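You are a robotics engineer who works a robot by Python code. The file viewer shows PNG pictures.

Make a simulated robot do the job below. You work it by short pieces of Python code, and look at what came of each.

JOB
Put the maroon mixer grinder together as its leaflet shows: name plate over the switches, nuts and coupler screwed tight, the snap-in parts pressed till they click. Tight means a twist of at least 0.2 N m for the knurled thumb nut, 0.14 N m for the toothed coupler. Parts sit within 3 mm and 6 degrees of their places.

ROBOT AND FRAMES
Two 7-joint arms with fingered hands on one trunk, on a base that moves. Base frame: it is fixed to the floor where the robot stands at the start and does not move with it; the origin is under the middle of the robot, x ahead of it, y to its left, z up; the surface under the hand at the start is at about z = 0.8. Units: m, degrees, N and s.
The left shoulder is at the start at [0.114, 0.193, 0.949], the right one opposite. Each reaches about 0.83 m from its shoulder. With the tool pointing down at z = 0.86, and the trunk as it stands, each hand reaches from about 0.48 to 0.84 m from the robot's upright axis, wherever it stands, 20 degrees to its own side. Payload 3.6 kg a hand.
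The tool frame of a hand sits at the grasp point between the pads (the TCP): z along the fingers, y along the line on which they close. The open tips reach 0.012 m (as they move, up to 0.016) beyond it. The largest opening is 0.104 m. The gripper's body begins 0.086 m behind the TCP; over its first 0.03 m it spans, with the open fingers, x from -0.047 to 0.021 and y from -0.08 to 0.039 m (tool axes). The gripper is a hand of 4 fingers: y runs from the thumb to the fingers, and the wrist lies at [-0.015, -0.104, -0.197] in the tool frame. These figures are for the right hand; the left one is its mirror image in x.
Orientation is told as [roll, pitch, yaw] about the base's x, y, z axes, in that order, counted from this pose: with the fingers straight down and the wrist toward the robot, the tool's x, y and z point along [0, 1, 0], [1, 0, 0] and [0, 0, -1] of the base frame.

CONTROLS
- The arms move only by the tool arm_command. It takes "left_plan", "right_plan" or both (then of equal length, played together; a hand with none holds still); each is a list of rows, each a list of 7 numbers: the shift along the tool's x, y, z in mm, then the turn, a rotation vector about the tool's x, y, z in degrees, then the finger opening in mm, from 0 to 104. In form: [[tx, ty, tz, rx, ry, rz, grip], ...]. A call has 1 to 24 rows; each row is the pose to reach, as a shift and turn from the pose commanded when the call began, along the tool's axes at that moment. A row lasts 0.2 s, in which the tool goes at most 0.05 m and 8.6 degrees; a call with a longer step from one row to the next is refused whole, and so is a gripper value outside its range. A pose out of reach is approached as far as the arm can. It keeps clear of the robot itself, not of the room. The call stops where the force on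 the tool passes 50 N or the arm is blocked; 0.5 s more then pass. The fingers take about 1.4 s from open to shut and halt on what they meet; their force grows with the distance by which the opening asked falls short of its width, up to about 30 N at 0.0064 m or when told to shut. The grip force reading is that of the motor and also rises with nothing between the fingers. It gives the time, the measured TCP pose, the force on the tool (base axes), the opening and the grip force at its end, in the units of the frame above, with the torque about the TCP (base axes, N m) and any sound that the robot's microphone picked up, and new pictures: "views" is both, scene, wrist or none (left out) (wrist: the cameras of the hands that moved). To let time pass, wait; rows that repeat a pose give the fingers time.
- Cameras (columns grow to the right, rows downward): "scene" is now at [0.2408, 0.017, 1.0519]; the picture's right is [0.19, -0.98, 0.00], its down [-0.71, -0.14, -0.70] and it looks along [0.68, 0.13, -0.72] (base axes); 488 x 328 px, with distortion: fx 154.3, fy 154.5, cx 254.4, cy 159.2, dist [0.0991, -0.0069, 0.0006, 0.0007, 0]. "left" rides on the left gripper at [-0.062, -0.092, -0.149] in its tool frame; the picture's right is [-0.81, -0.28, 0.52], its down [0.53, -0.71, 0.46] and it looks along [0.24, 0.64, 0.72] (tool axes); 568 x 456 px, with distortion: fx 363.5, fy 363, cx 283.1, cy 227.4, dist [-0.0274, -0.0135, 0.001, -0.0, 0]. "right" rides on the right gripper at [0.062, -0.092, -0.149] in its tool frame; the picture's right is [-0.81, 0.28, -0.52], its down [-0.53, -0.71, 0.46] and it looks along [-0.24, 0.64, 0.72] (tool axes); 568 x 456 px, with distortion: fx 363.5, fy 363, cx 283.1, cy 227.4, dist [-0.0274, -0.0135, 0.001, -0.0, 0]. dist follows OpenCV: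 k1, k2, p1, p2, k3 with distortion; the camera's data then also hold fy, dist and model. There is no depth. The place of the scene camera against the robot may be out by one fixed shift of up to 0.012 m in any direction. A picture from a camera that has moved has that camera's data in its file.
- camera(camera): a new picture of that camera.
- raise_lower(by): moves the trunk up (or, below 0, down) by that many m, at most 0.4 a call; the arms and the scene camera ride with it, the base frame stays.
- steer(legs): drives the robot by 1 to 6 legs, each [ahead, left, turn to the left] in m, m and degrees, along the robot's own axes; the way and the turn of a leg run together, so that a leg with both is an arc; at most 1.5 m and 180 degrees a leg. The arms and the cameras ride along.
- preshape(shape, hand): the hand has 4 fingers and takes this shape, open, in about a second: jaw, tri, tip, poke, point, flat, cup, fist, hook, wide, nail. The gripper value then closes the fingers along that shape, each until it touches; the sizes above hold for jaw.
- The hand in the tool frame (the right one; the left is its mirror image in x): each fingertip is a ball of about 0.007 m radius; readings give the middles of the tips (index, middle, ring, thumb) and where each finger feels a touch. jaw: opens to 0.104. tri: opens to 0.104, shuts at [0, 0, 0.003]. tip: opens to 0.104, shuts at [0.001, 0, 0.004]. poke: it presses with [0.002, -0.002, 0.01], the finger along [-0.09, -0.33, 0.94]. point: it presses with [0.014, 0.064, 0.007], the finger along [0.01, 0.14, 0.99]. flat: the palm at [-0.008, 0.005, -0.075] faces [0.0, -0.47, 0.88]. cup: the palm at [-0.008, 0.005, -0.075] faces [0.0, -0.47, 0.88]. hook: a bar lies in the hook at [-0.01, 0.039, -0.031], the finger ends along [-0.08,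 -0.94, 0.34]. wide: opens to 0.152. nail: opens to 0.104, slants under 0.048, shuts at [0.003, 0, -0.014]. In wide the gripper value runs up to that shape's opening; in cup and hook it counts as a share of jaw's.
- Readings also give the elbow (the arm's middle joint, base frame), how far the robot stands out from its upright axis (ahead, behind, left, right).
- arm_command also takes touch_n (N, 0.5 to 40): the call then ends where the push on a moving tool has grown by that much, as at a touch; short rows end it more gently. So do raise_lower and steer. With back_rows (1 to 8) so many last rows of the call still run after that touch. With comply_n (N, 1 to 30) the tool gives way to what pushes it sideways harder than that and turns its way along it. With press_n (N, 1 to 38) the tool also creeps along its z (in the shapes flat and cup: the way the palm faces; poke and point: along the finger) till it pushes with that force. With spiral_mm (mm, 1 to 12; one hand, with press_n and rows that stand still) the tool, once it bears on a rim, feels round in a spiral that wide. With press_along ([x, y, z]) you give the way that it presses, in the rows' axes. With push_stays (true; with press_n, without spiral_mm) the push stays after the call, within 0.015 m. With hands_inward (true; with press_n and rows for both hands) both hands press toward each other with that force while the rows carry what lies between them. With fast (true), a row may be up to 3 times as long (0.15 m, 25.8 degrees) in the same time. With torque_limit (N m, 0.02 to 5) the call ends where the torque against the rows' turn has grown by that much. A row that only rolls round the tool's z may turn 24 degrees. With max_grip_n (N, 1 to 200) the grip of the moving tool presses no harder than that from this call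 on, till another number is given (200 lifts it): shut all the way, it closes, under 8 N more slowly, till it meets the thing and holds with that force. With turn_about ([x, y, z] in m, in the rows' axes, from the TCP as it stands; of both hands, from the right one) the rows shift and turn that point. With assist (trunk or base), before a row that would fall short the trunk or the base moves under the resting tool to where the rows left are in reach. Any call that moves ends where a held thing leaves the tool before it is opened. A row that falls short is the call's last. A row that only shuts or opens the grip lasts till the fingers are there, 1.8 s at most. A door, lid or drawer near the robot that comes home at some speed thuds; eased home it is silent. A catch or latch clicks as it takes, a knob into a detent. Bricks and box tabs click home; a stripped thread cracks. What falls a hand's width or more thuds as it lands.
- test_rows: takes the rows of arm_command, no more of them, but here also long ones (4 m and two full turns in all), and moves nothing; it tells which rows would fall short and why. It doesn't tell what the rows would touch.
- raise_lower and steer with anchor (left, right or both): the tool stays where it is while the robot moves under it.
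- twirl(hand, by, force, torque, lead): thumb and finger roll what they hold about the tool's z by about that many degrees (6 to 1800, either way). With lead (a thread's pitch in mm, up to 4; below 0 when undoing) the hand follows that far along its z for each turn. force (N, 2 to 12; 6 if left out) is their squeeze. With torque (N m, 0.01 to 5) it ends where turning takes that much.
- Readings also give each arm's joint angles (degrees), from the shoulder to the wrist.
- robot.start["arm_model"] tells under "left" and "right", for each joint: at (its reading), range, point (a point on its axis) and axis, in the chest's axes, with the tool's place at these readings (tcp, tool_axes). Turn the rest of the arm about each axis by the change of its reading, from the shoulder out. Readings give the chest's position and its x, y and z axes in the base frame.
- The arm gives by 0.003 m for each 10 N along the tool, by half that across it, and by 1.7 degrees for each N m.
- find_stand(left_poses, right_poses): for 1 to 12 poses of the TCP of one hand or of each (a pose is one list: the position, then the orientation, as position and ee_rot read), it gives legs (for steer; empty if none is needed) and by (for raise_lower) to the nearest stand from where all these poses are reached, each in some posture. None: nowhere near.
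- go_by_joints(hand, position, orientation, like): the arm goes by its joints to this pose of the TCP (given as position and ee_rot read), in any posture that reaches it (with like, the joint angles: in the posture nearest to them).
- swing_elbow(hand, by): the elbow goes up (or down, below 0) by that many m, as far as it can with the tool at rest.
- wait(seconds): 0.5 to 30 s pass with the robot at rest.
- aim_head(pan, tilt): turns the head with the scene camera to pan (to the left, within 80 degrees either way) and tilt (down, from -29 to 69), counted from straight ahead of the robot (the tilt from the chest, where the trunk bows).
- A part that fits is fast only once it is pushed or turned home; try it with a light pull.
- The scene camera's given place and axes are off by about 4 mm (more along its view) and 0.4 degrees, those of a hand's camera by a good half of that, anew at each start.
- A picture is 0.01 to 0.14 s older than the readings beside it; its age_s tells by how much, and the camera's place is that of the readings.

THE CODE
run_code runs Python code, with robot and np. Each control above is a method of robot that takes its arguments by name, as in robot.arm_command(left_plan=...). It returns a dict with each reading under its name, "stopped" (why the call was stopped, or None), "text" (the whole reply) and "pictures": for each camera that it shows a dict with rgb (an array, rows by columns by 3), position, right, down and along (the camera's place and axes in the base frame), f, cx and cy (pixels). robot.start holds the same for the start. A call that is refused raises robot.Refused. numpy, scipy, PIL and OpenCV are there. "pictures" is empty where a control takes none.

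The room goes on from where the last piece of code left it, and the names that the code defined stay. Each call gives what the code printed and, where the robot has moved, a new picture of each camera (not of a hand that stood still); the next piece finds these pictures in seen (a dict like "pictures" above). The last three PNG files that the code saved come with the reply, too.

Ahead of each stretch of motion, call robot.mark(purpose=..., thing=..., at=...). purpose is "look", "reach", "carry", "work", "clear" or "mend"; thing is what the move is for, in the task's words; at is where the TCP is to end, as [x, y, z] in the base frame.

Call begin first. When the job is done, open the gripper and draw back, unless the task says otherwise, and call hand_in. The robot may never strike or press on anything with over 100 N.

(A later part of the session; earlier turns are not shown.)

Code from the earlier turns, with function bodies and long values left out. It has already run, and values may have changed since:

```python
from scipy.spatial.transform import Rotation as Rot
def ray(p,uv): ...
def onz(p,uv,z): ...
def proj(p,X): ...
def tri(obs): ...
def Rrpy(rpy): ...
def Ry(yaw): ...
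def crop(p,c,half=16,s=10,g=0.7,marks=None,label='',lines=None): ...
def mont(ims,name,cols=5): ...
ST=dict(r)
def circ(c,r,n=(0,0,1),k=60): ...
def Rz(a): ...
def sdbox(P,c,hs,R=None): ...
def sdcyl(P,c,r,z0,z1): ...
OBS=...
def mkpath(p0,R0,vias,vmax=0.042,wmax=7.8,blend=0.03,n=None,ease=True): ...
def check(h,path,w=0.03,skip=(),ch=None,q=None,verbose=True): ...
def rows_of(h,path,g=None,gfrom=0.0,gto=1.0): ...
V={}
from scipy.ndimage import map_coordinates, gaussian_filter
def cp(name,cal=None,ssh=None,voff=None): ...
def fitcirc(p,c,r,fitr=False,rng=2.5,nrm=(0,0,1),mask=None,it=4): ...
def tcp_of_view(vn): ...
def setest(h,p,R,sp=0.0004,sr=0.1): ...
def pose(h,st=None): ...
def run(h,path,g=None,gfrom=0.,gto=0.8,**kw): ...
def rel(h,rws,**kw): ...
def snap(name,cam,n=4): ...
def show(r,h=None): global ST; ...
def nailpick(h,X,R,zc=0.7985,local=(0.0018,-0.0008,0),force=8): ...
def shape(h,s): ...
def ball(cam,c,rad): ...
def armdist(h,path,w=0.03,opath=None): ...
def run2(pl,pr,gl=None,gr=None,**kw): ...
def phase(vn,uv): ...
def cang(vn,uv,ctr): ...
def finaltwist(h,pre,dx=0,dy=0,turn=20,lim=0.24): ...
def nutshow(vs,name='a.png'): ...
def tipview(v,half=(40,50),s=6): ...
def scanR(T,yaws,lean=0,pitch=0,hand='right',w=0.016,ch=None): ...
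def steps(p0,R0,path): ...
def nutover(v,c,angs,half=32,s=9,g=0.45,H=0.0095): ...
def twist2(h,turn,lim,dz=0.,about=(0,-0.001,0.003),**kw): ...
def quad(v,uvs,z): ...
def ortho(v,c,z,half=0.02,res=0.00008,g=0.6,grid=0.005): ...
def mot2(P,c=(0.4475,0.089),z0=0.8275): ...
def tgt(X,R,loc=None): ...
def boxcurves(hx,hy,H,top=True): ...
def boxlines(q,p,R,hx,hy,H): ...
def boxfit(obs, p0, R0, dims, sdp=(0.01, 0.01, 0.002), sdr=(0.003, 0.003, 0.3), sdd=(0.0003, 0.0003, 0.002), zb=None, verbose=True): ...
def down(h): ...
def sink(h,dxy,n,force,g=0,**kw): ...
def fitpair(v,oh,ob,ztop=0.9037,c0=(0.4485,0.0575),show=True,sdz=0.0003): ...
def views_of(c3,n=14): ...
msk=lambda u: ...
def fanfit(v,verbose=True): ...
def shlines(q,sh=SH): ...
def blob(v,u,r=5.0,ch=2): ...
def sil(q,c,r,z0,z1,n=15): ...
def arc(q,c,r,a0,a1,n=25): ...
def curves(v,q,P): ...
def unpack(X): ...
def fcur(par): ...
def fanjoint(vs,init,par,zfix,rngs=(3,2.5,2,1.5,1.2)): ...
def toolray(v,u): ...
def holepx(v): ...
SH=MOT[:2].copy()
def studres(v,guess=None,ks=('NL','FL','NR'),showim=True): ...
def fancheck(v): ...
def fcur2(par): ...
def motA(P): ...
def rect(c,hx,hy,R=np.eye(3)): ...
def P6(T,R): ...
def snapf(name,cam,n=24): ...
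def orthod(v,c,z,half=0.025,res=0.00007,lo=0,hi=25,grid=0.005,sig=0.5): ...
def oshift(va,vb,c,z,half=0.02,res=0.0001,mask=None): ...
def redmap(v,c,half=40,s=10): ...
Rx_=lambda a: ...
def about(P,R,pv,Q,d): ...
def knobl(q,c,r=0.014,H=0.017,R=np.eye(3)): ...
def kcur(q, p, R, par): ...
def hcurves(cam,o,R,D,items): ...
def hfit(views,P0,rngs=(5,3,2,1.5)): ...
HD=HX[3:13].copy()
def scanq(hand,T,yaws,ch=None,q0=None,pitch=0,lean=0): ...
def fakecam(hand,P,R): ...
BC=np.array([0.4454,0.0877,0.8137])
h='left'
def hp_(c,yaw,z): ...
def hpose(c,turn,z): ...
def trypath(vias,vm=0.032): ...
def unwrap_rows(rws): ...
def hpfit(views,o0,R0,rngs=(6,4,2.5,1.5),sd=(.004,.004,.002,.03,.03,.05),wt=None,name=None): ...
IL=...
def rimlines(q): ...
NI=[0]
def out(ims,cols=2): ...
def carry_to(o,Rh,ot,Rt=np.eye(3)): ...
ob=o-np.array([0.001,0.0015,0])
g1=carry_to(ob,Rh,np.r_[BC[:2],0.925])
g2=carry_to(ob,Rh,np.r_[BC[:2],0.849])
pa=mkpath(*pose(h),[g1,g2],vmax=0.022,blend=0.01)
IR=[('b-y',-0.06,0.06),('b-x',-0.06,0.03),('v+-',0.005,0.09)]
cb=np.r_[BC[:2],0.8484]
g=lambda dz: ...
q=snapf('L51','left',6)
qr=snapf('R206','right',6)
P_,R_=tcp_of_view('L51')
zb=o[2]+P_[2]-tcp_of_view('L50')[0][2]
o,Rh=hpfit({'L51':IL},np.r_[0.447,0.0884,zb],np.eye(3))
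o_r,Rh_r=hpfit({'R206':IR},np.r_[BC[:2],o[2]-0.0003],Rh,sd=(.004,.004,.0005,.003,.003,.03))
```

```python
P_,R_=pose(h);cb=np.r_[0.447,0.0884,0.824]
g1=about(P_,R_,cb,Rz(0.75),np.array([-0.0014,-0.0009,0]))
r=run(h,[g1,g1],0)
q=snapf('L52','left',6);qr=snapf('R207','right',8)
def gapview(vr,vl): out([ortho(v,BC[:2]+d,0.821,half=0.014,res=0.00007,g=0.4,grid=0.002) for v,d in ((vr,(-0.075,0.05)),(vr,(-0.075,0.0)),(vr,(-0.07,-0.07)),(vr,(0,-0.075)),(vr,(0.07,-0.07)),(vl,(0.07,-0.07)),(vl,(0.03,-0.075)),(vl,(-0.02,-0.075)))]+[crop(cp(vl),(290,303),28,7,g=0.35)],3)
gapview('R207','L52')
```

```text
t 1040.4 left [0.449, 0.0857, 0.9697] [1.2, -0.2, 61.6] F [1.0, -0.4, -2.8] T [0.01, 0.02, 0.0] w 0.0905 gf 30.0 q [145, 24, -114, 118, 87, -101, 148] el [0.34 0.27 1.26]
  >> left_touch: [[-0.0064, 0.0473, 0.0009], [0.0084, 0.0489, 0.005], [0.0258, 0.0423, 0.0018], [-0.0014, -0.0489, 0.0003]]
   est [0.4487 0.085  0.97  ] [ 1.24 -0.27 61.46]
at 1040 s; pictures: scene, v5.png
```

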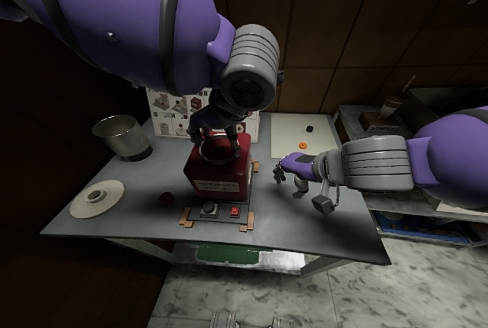

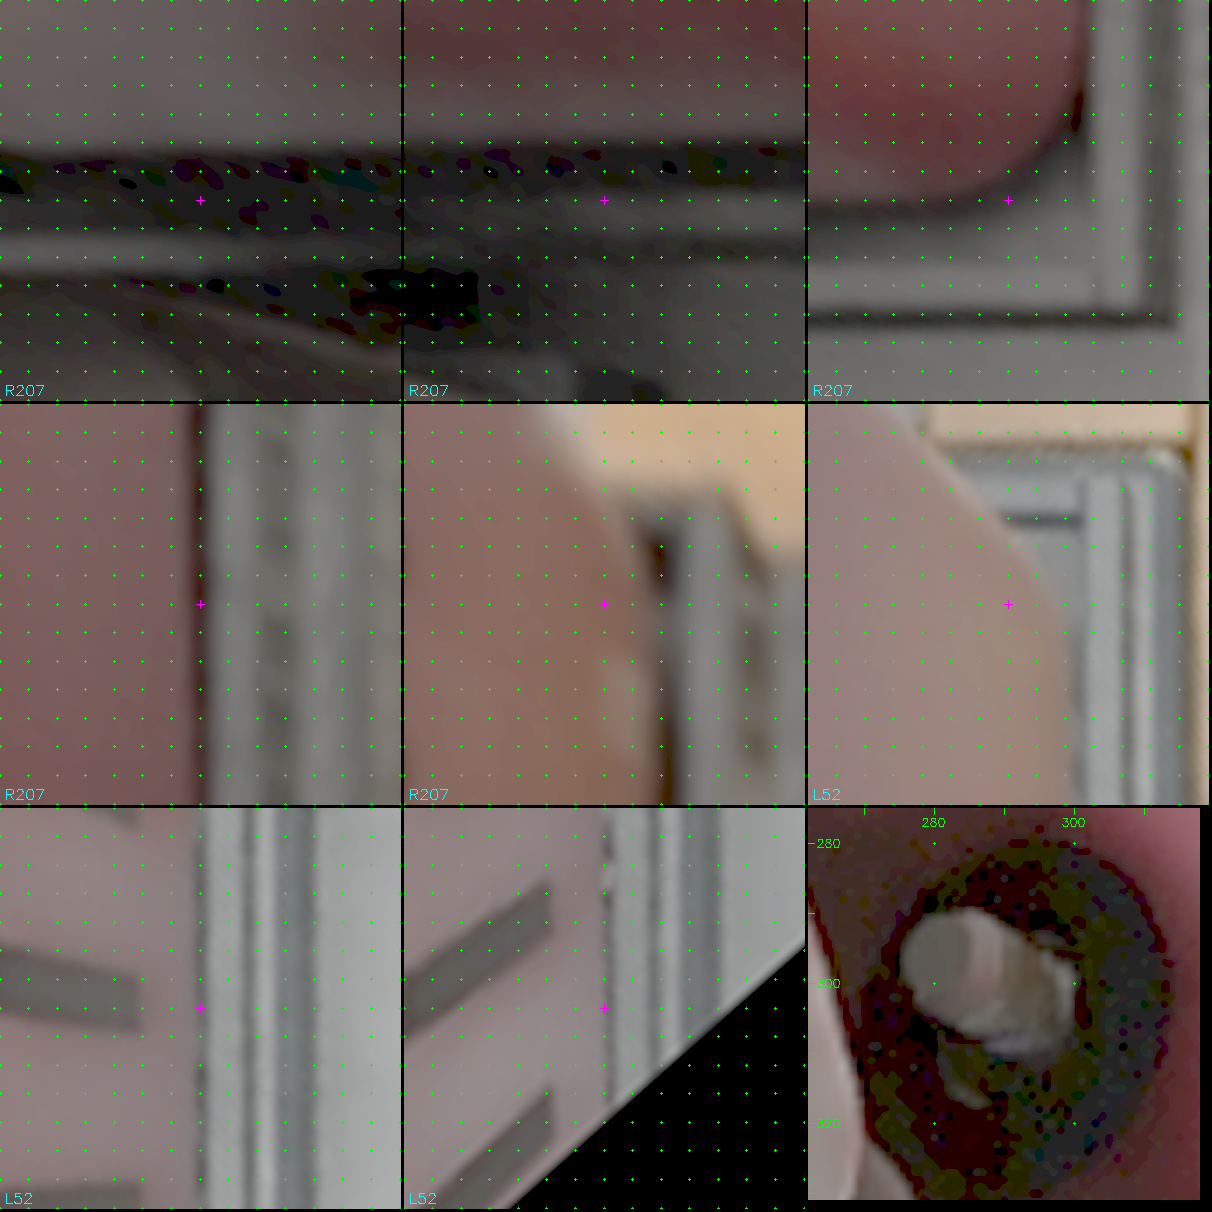

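```python
P_,R_=pose(h);ct=np.r_[0.4455,0.0875,0.958];Ry_=lambda a:Rot.from_euler('y',a,degrees=True).as_matrix()
Q=Ry_(0.45)@Rz(-0.4)
g=lambda dz:about(P_,R_,ct,Q,np.array([-0.0003,0.0003,-dz]))
r=run(h,[g(-0.0005),g(-0.0005)],0)
q=snapf('L53','left',6);qr=snapf('R208','right',8);gapview('R208','L53')
```

```text
t 1040.9 left [0.4482, 0.0853, 0.9686] [1.6, 0.1, 61.0] F [-0.7, 0.5, -2.5] T [-0.02, 0.0, 0.02] w 0.0905 gf 29.6 q [145, 24, -114, 118, 87, -101, 148] el [0.34 0.27 1.26]
  >> left_touch: [[-0.0061, 0.0469, 0.0017], [0.0093, 0.049, 0.0056], [0.0261, 0.0424, 0.0013], [-0.0004, -0.049, -0.001]]
   est [0.4484 0.0853 0.9702] [ 1.61 -0.02 61.06]
at 1041 s; pictures: scene, v6.png
```

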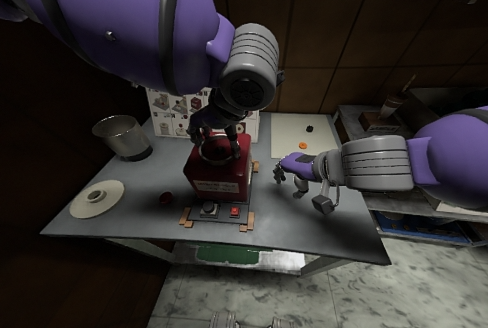

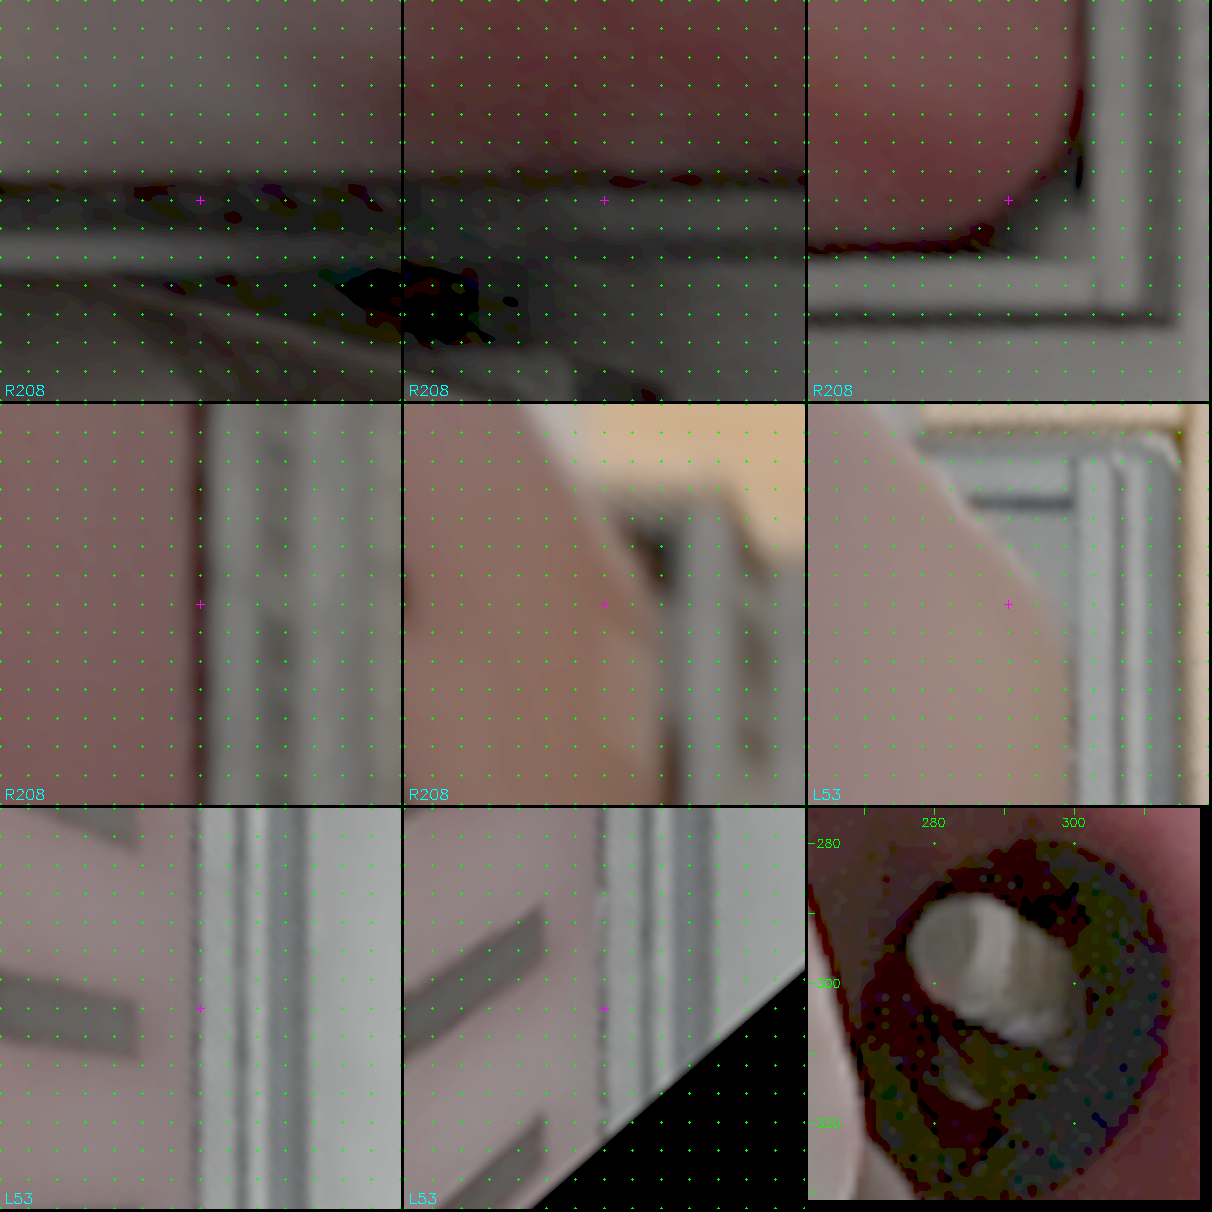

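```python
P_,R_=pose(h)
r=run(h,[(P_+[0.0002,0.0004,-z],R_) for z in (0.0005,0.002,0.0035,0.005,0.0065,0.008,0.0095,0.011,0.0125)],0,touch_n=4)
q=snapf('L54','left',6);qr=snapf('R209','right',8);gapview('R209','L54')
```

```text
STOP: stopped in row 9 (left hand): the force on the tool changed by as much as was asked; the commanded pose now lies on the row's line, as far along as the tool got
t 1043.3 left [0.4477, 0.0862, 0.9621] [1.5, -0.3, 61.0] F [0.0, -0.4, -1.2] T [0.09, -0.08, -0.01] w 0.0894 gf 29.7 q [144, 24, -114, 118, 86, -101, 148] el [0.34 0.27 1.26]
  >> left_touch: [[-0.0061, 0.047, 0.0022], [0.0107, 0.0478, 0.004], [0.0257, 0.0429, 0.0001], [-0.001, -0.0487, 0.0002]]
   est [0.4484 0.0857 0.9621] [ 1.6  -0.06 61.04]
at 1043 s; pictures: scene, left, v7.png
```

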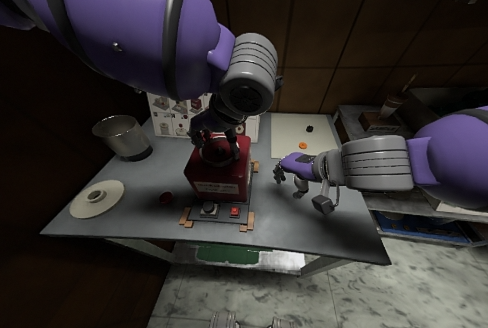

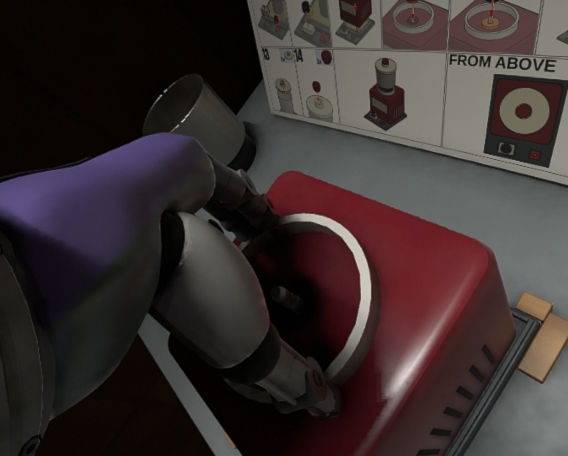

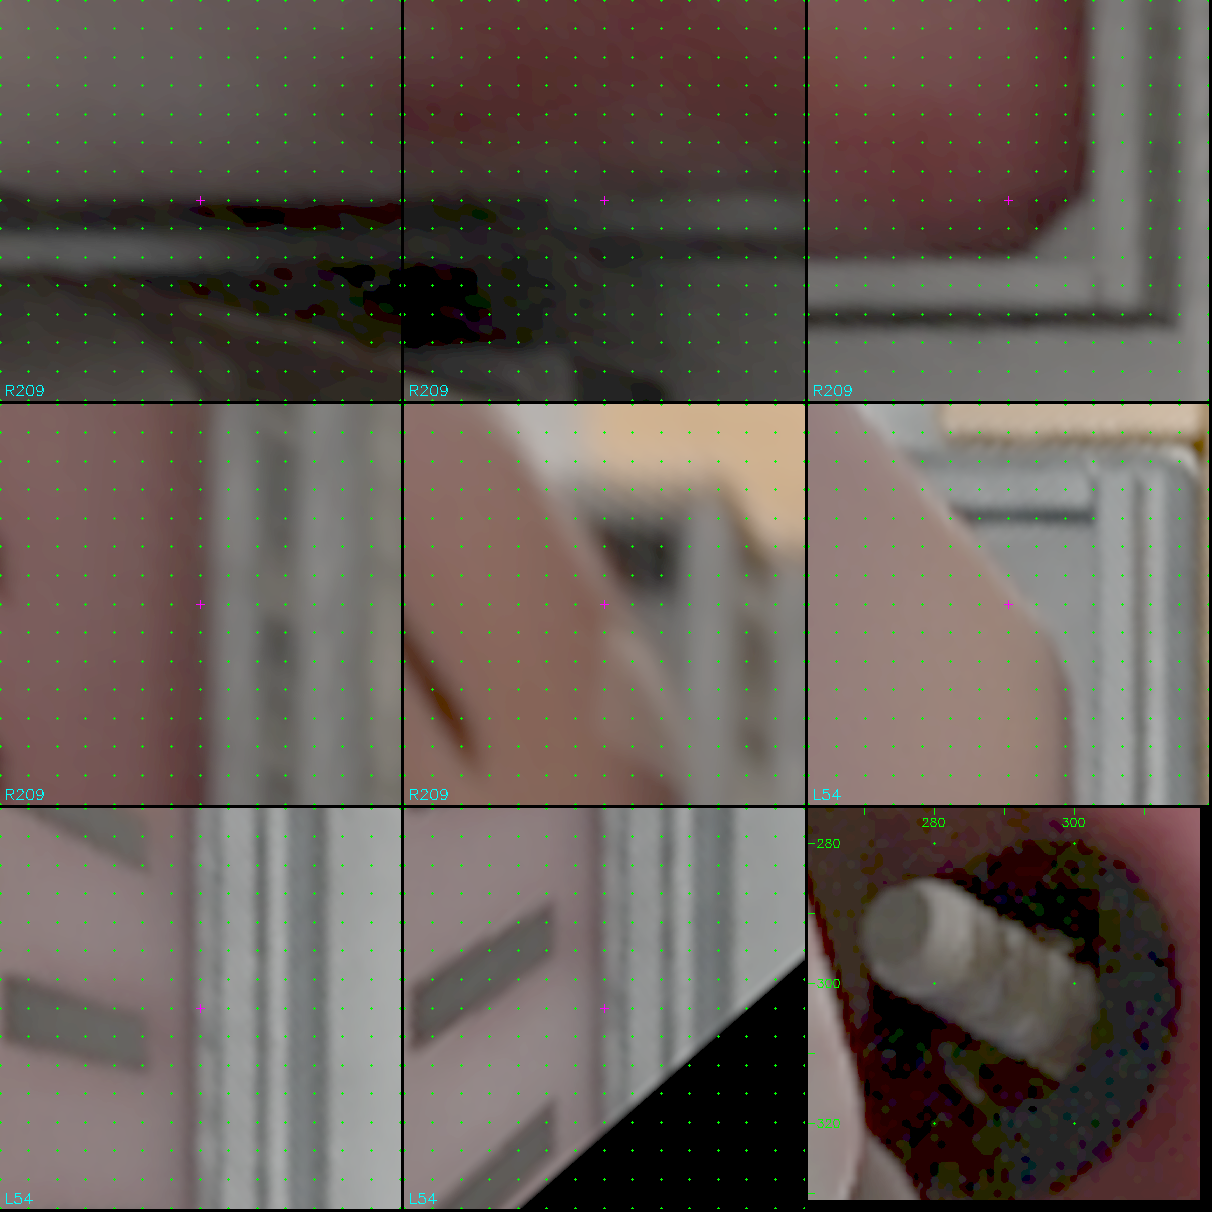

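```python
robot.mark(purpose='work',thing='maroon housing',at=[0.448,0.086,0.958])
r=sink(h,(0,0),10,18)
q=snapf('L55','left',6);qr=snapf('R210','right',8);gapview('R210','L55')
```

```text
t 1045.5 left [0.4478, 0.0869, 0.9607] [1.2, -0.5, 61.0] F [-0.1, 0.6, 15.8] T [0.15, -0.01, -0.01] w 0.0888 gf 29.7 q [144, 24, -114, 118, 86, -101, 148] el [0.34 0.26 1.26]
  >> left_touch: [[-0.0063, 0.0465, 0.0021], [0.0093, 0.0486, 0.0076], [0.0259, 0.043, 0.0014], [-0.0002, -0.0487, -0.0006]]
   est [0.4478 0.0869 0.9607] [ 1.2 -0.5 61. ]
[-0.006, 0.0492, 0.0039] [-0.0001, -0.0516, 0.003]
at 1046 s; pictures: scene, v8.png
```

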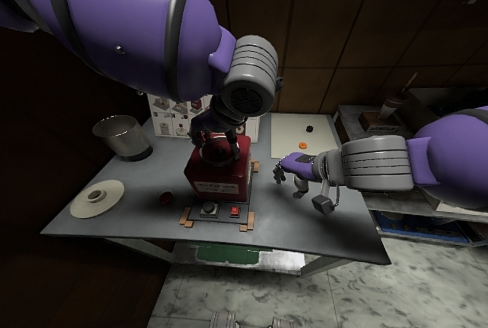

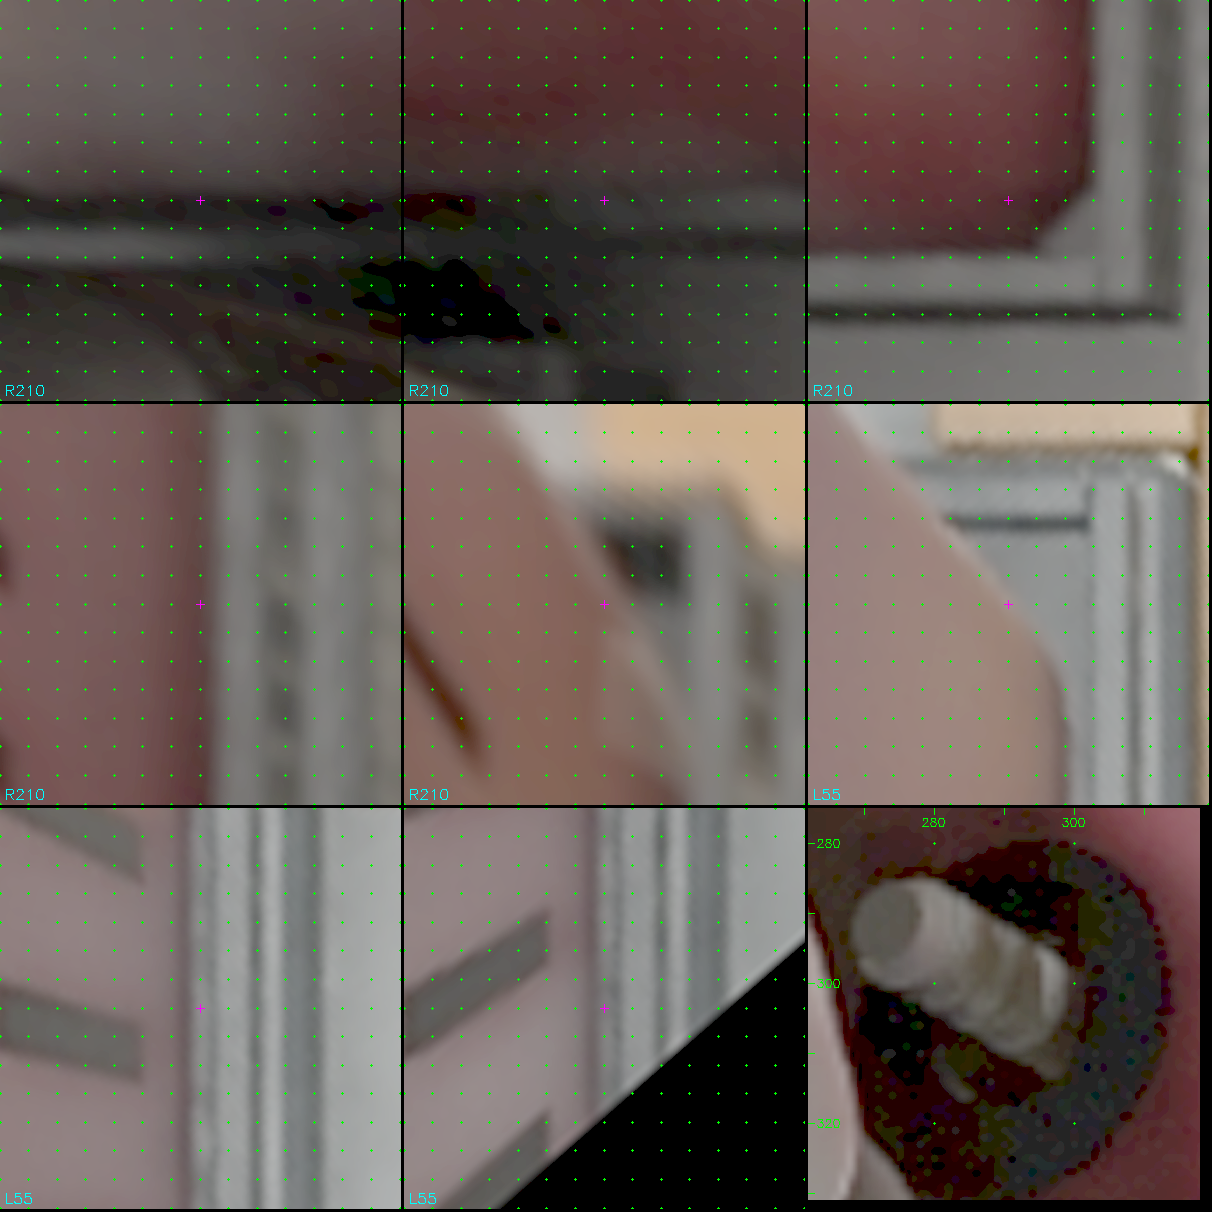

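```python
IL2=[('ro',-20,50),('ri',-100,70),('rb',-100,-40),('t+x',-0.055,0.055),('v+-',0.02,0.12),('t-x',-0.02,0.05)]
for v in ('L53','L54','L55'):
    o,Rh=hpfit({v:IL2},np.r_[0.446,0.0884,tcp_of_view(v)[0][2]-0.1455],np.eye(3),rngs=(4,2.5,1.5))
# vents: top end of first slot, on the table (R199) and now (R210)
def onplane(q,u,ax,val):
    d=ray(q,np.array(u,float));t=(val-q['position'][ax])/d[ax];return q['position']+d*t
out([crop(cp('R210'),(200,110),(140,100),5,g=0.45),crop(cp('R199'),(110,80),(80,70),5,g=0.45)],2)
```

```text
housing bottom [0.4466 0.0855 0.8237] top [0.4457 0.0879 0.9585] rpy [-0.98 -0.39 -0.04] res [0.1, 0.4, -0.3, -0.5, 0.2, 0.0]
housing bottom [0.4455 0.0866 0.815 ] top [0.4462 0.0879 0.9499] rpy [-0.54  0.27  0.09] res [0.1, 0.3, -0.2, -0.5, 0.4, 0.1]
housing bottom [0.4448 0.0867 0.8153] top [0.4452 0.0882 0.9502] rpy [-0.63  0.18  0.1 ] res [0.1, 0.3, -0.3, -0.4, 0.4, 0.0]
at 1046 s; pictures: none, as the robot has not moved
```

```python
r=sink(h,(0,0),7,30)
```

```text
t 1047.1 left [0.4492, 0.0855, 0.9606] [1.1, -0.6, 61.1] F [0.5, -0.6, 26.3] T [0.18, -0.02, 0.03] w 0.0887 gf 29.6 q [144, 24, -114, 118, 85, -101, 149] el [0.34 0.27 1.26]
  >> left_touch: [[-0.0062, 0.0465, 0.0025], [0.0093, 0.0491, 0.0082], [0.0258, 0.0425, 0.0009], [-0.0001, -0.0488, -0.0017]]
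   est [0.4492 0.0855 0.9606] [ 1.1 -0.6 61.1]
[-0.006, 0.0492, 0.0039] [0.0007, -0.0519, 0.0027]
at 1047 s; pictures: scene
```

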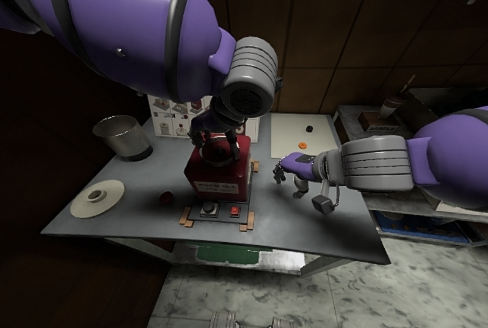

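```python
WA=np.array([0.6366,-0.180,0.8112]);CO=np.array([0.7362,-0.2173,0.820])
ims=[]
for v in ('R196','R197','R188'):
    q=cp(v);c,r_,e=fitcirc(q,WA,0.016,fitr=True);c2,r2,e2=fitcirc(q,c,0.0048,fitr=True);print(v,c.round(4),round(r_,4),c2.round(4),round(r2,4))
    ims.append(crop(q,proj(q,c),45,5,g=0.7,lines=[proj(q,circ(c,r_)),proj(q,circ(c2,r2)),proj(q,arc(q,(c[0],c[1],0.805),r_,120,240))],label=v))
for v in ('R185','R186','R178'):
    q=cp(v);ims.append(crop(q,np.clip(proj(q,CO),45,(523,411)),45,5,g=0.45,lines=[proj(q,circ(CO,0.013))],label=v))
out(ims,3)
```

```text
R196 [ 0.6348 -0.1804  0.8112] 0.0163 [ 0.6355 -0.1805  0.8112] 0.0043
R197 [ 0.6361 -0.1802  0.8112] 0.016 [ 0.6361 -0.1802  0.8112] 0.0046
R188 [ 0.6315 -0.1781  0.8112] 0.0172 [ 0.6309 -0.1779  0.8112] 0.0024
at 1047 s; pictures: v10.png
```

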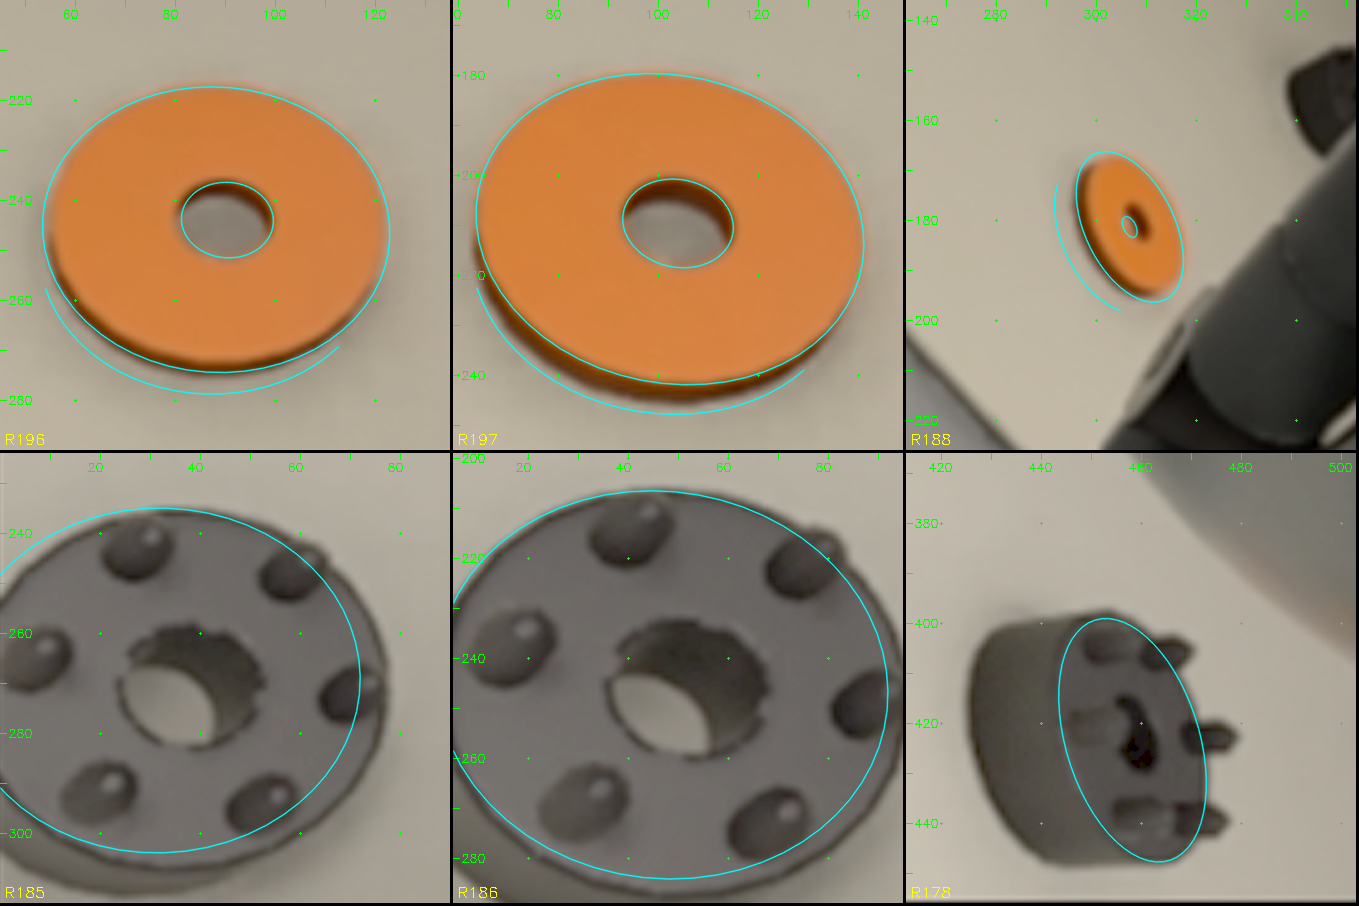

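```python
h='left';P_,R_=pose(h);setest(h,np.array([0.4483,0.086,0.9606-0.0085]),Rrpy([1.5,-0.2,61]),0.002,0.3)
robot.mark(purpose='clear',thing='maroon housing',at=[0.50,0.36,1.10])
d=-np.array(down(h))
r=rel(h,[np.r_[d*9,0,0,0,0],np.r_[d*9.5,0,0,0,112]])
HC=np.array([0.4452,0.0880])
OBS['housing']=lambda P:np.min([sdbox(P,(HC[0],HC[1],0.8825),(0.074,0.074,0.0675)),sdcyl(P,HC,0.049,0.95,0.963),sdcyl(P,SH,0.004,0.95,0.9702)],0)
for k in ('motor','nFR','nFL','nNR','nNL','brL','brR'): OBS.pop(k,None)
shape('right','nail')
Pl,Rl_=pose('left');vl=[(Pl+[0,0,0.045],Rl_),(np.array([0.48,0.22,1.07]),Ry(30)),(np.array([0.50,0.34,1.10]),Ry(0))]
pl=mkpath(Pl,Rl_,vl);n=len(pl)
WA=np.array([0.6365,-0.1802,0.8095]);Rw_=Ry(-8);NL_=np.array([0.0018,-0.0008,-0.010])
vr=[(np.array([0.58,-0.17,0.86]),Ry(0)),(np.r_[tgt(WA,Rw_,NL_)[:2],0.82],Rw_)]
pr=mkpath(*pose('right'),vr,n=n);check('right',pr,0.05,skip=('table',));check('left',pl,0.11);print(min(armdist('left',pl,0.11,pr)))
print(robot.test_rows(left_plan=rows_of('left',pl,112),right_plan=rows_of('right',pr,42))['text'].split('\n')[0],n)
```

```text
t 1048.8 left [0.4467, 0.0866, 0.9582] [1.7, -0.2, 61.0] F [-0.3, 0.5, -0.1] T [0.0, -0.03, 0.01] w 0.1126 gf 0.1 q [143, 24, -114, 118, 85, -101, 149] el [0.34 0.27 1.25]
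  >> left_touch: [[-0.0062, 0.0629, 0.0068], [0.0074, 0.0715, 0.0081], -, -]
   est [0.4471 0.0865 0.959 ] [ 1.64 -0.2  61.  ]
t 1049.7 right [0.4032, -0.0988, 0.8752] [0.0, 0.0, 39.7] F [-0.2, 0.0, 0.3] T [0.0, -0.02, -0.02] w 0.0974 gf 0.1 q [128, 50, -117, 136, -136, 50, -116] el [ 0.29 -0.45  1.17]
  >> left_touch: [-, [0.0065, 0.0662, 0.0091], -, -]
[[0.0003, 0.0575, 0.0026], [-0.0084, -0.0037, -0.0415], [-0.0245, -0.0072, -0.0553], [-0.0002, -0.0592, 0.0019]]
check right 11 rows; unreach [] clear [(0.022, 'wa', 'row10', 's0'), (0.05, 'coup', 'row10', 's1'), (0.074, 'housing', 'row0', 's1')] q [ 118.   33. -112.   84. -129.   53. -100.]
check left 11 rows; unreach [] clear [(0.01, 'housing', 'row0', 's4'), (0.018, 'lwall', 'row10', 's15'), (0.146, 'red', 'row0', 's4')] q [ 161.   78. -110.  106.   87.  -75.   28.]
(np.float64(0.093), 5, 2)
every row is in reach 11
at 1051 s; pictures: scene, right, left
```

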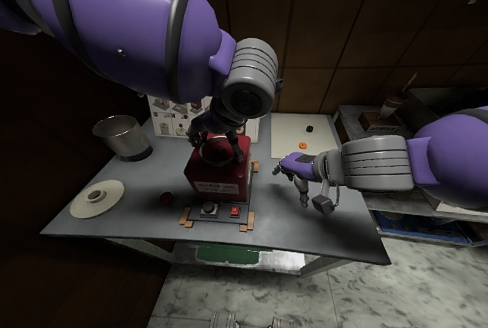

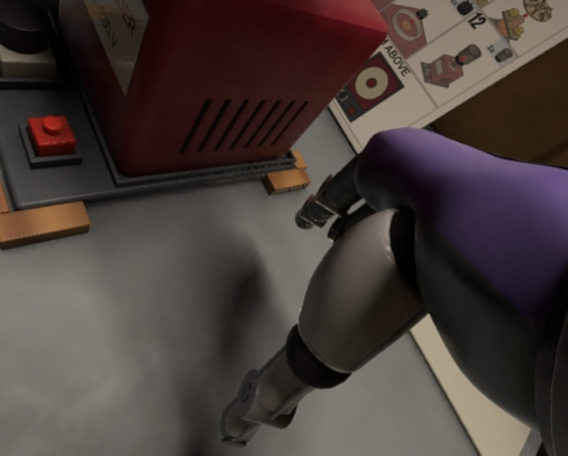

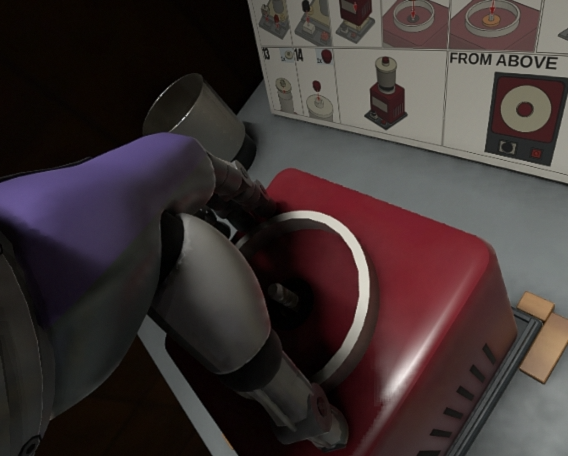

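```python
vl=[(Pl+[0,0,0.045],Rl_),(np.array([0.49,0.20,1.07]),Ry(35)),(np.array([0.53,0.30,1.10]),Ry(10))]
pl=mkpath(Pl,Rl_,vl);n=len(pl)
vr=[(np.array([0.58,-0.17,0.865]),Ry(0)),(np.r_[tgt(WA,Rw_,NL_)[:2],0.822],Rw_)]
pr=mkpath(*pose('right'),vr,n=n);c_,_=check('left',pl,0.11);assert c_>0.005
robot.mark(purpose='reach',thing='orange washer',at=[0.637,-0.182,0.7985])
r=run2(pl,pr,112,42);h='right'
q=snap('R211','right',6);snap('L56','left',6);snap('S28','scene',6);ft=np.array(ST['right_fingertips']);print(ft)
c,r_,e=fitcirc(q,WA,0.016);print(c);P_,R_=tcp_of_view('R211');print((R_.T@(c-P_)*1000).round(1))
out([crop(q,(275,298),(60,60),6,g=0.6,lines=[proj(q,circ(c,0.016))]+[ball(q,P_+R_@ft[k],0.007) for k in (0,3)])],1)
```

```text
check left 10 rows; unreach [] clear [(0.009, 'housing', 'row0', 's4'), (0.038, 'lwall', 'row9', 's15'), (0.145, 'red', 'row0', 's4')] q [ 159.   68. -110.  105.   81.  -76.   47.]
t 1053.8 left [0.5292, 0.301, 1.0981] [-0.2, 0.1, 10.0] F [-0.2, 0.6, 0.4] T [0.01, 0.01, 0.04] w 0.1125 gf 0.1 q [149, 69, -98, 106, 79, -80, 46] el [0.19 0.44 1.21]
t 1053.8 right [0.6386, -0.1815, 0.8209] [0.1, 0.0, -8.1] F [0.5, -1.0, -0.2] T [-0.02, -0.01, 0.01] w 0.0416 gf 0.1 q [118, 33, -112, 85, -129, 54, -100] el [ 0.34 -0.37  1.13]
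[[ 0.0009  0.0281 -0.0143]
 [-0.0091 -0.0039 -0.047 ]
 [-0.0245 -0.0072 -0.0553]
 [ 0.0005 -0.0288 -0.015 ]]
[ 0.6356 -0.1802  0.8095]
[ 0.8 -2.3 12.5]
at 1054 s; pictures: scene, right, left, v11.png
```

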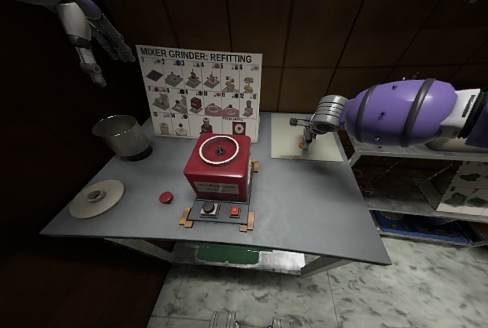

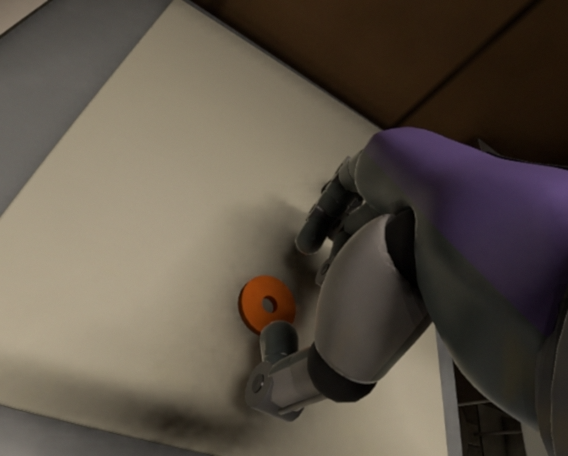

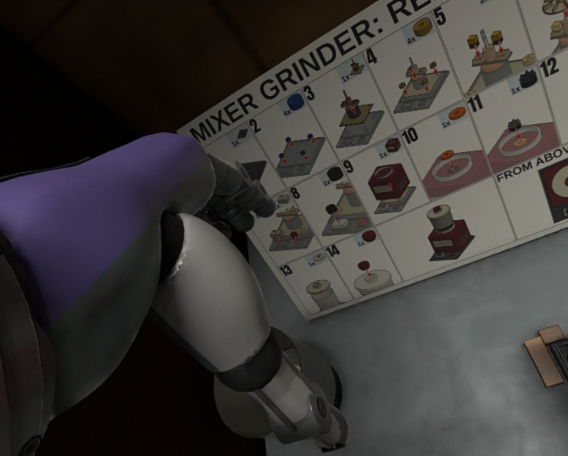

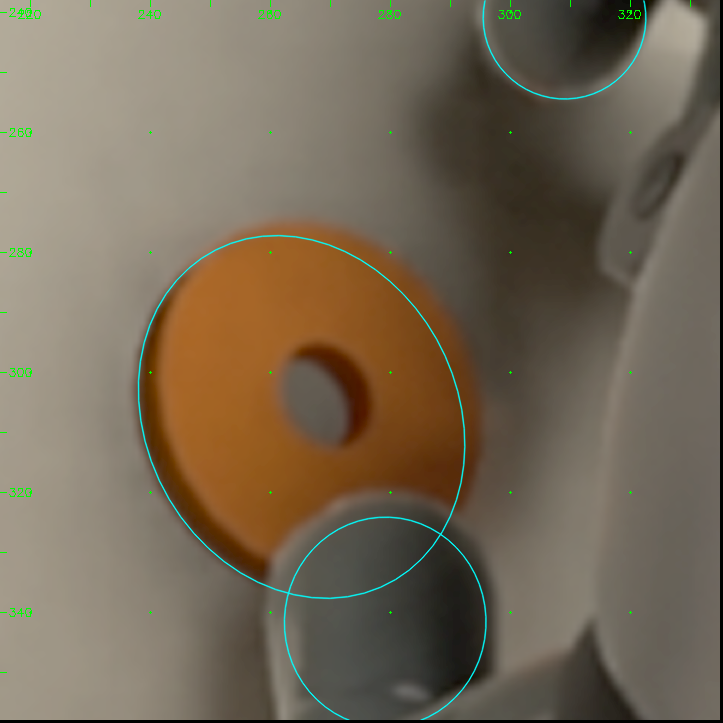

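```python
c=onz(q,np.array([268.8,303.8]),0.809);c,r_,e=fitcirc(q,c,0.0046,rng=1.5);print(c,tri([(q,proj(q,c)),(cp('R197'),np.array([104,209.5])),(cp('R196'),np.array([90.3,243.8])),(cp('R188'),np.array([308.2,180.3]))]))
r=nailpick(h,c,Rw_,force=7)
q=snap('R212','right',6);ft=np.array(ST['right_fingertips']);P_,R_=tcp_of_view('R212')
out([crop(q,(285,290),(60,60),6,g=0.6,lines=[proj(q,circ(c,0.016))]+[ball(q,P_+R_@ft[k],0.007) for k in (0,3)])],1)
```

```text
[ 0.6379 -0.1818  0.809 ] (array([ 0.6365, -0.1803,  0.8102]), [array([-1.854 ,  0.6393]), array([0.3968, 0.6384]), array([ 0.5295, -0.7971]), array([0.5936, 0.0082])])
t 1054.8 right [0.6366, -0.1846, 0.803] [0.0, 0.0, -8.1] F [0.7, 0.8, 0.5] T [0.0, 0.02, 0.02] w 0.0414 gf 0.0 q [116, 33, -112, 83, -131, 52, -99] el [ 0.34 -0.37  1.12]
   est [ 0.6379 -0.184   0.8034] [ 0.    0.   -8.03]
STOP: stopped in row 4 (right hand): the force on the tool changed by as much as was asked; the commanded pose now lies on the row's line, as far along as the tool got
t 1056.1 right [0.638, -0.1846, 0.7987] [0.0, -0.1, -8.1] F [0.6, 0.6, 1.5] T [0.0, -0.02, 0.02] w 0.0414 gf 0.0 q [116, 33, -112, 82, -131, 52, -99] el [ 0.34 -0.37  1.11]
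  >> right_touch: [[0.0053, 0.025, -0.0059], -, -, -]
   est [ 0.6381 -0.184   0.7987] [-0.   -0.02 -8.02]
t 1057.4 right [0.6377, -0.1846, 0.7987] [0.0, -0.1, -8.1] F [-1.7, 0.2, 1.2] T [-0.04, -0.06, 0.01] w 0.0252 gf 6.3 q [116, 33, -112, 82, -131, 52, -99] el [ 0.34 -0.37  1.11]
  >> right_touch: [[-0.0002, 0.0134, -0.0107], -, -, [0.0007, -0.0154, -0.0107]]
   est [ 0.6381 -0.1841  0.7987] [-0.   -0.04 -8.04]
[[0.0024, 0.0188, -0.0137], [-0.0093, -0.0046, -0.0493], [-0.0253, -0.0066, -0.0568], [0.0017, -0.0206, -0.0148]]
at 1057 s; pictures: scene, right, v12.png
```

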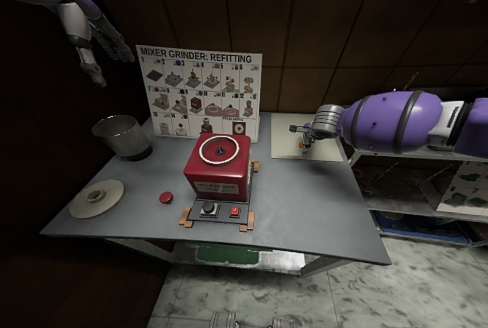

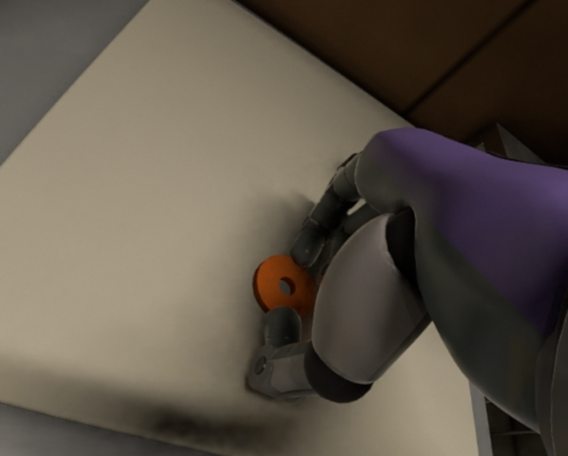

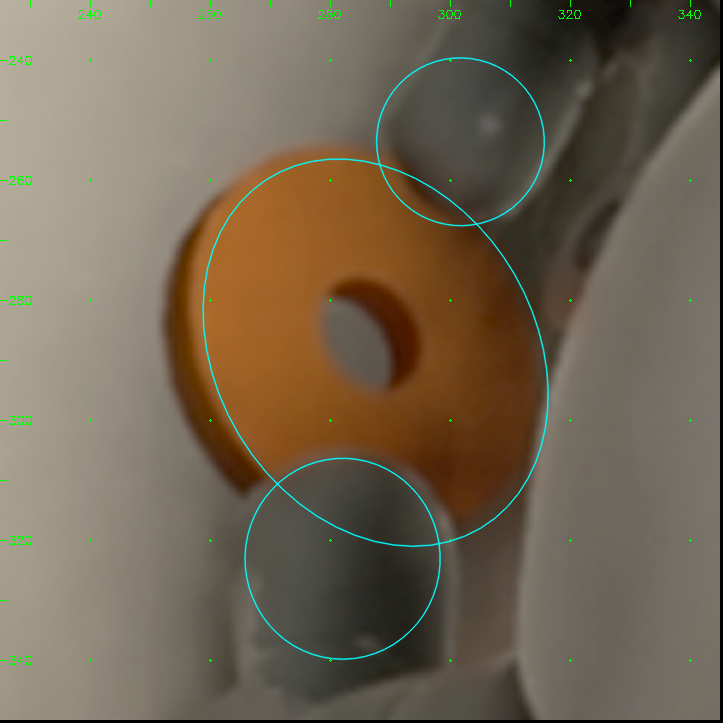

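```python
robot.mark(purpose='carry',thing='orange washer',at=[0.447,0.0864,0.945])
P_,R_=pose(h)
r=run(h,[(P_+[0,0,z],R_) for z in (0.003,0.009,0.017,0.025)],0)
q=snap('R213','right',6);ft=np.array(ST['right_fingertips']);P_,R_=tcp_of_view('R213');print(ft)
P2,R2=tcp_of_view('R212')
out([crop(q,(285,290),(60,60),6,g=0.6,lines=[proj(q,circ(P_+R_@R2.T@(c-P2),0.016))]+[ball(q,P_+R_@ft[k],0.007) for k in (0,3)])],1)
```

```text
t 1058.6 right [0.6378, -0.1843, 0.824] [0.1, -0.1, -8.1] F [0.3, -0.4, -0.6] T [-0.01, -0.04, 0.0] w 0.0231 gf 6.8 q [118, 34, -112, 85, -129, 54, -100] el [ 0.34 -0.37  1.13]
  >> right_touch: [[0.0003, 0.0135, -0.0081], -, -, [0.0004, -0.0164, -0.009]]
   est [ 0.6379 -0.1839  0.8237] [ 0.04 -0.04 -8.06]
[[ 0.0033  0.0193 -0.0126]
 [-0.009  -0.003  -0.0579]
 [-0.0254 -0.0052 -0.0658]
 [ 0.0013 -0.0206 -0.0141]]
at 1059 s; pictures: scene, right, v13.png
```

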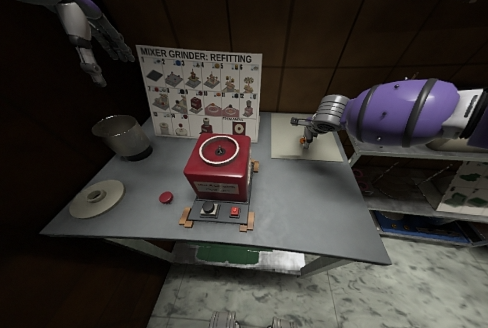

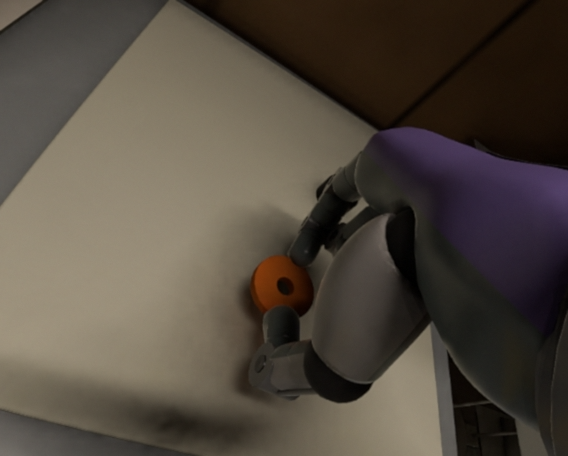

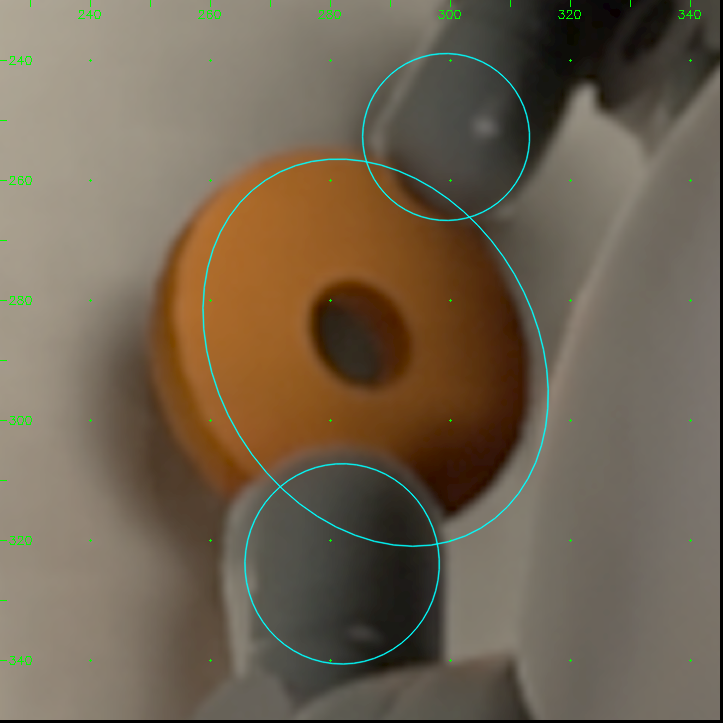

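```python
r=robot.wait(seconds=1.5);show(r,h)
q=snap('R214','right',6)
def holec(v,u0,r_=9):
    f=V[v]['rgb'].astype(float);g=f[...,0];u=np.array(u0,float)
    for it in range(4):
        o=np.arange(-r_-2,r_+2.01,0.25);X,Y=np.meshgrid(u[0]+o,u[1]+o);I=map_coordinates(g,[Y,X],order=1);m=(X-u[0])**2+(Y-u[1])**2<(r_+2)**2
        hi=np.percentile(I[m],85);w=np.clip((0.8*hi-I)/(0.15*hi),0,1)*m;u=np.array([(X*w).sum(),(Y*w).sum()])/w.sum()
    return u
print(holec('R213',(285,286)),holec('R214',(285,286)))
out([crop(cp(v),(283,286),(40,40),7,g=0.6) for v in ('R213','R214')],2)
```

```text
t 1060.1 right [0.6378, -0.1842, 0.8237] [0.0, -0.1, -8.1] F [0.0, 0.0, -0.1] T [0.04, -0.04, 0.01] w 0.0231 gf 6.7 q [118, 34, -112, 85, -129, 54, -101] el [ 0.34 -0.37  1.13]
  >> right_touch: [[0.0, 0.0134, -0.0082], -, -, [0.0, -0.0157, -0.0096]]
[285.2544 286.2242] [285.2769 286.2379]
at 1060 s; pictures: scene, v14.png
```

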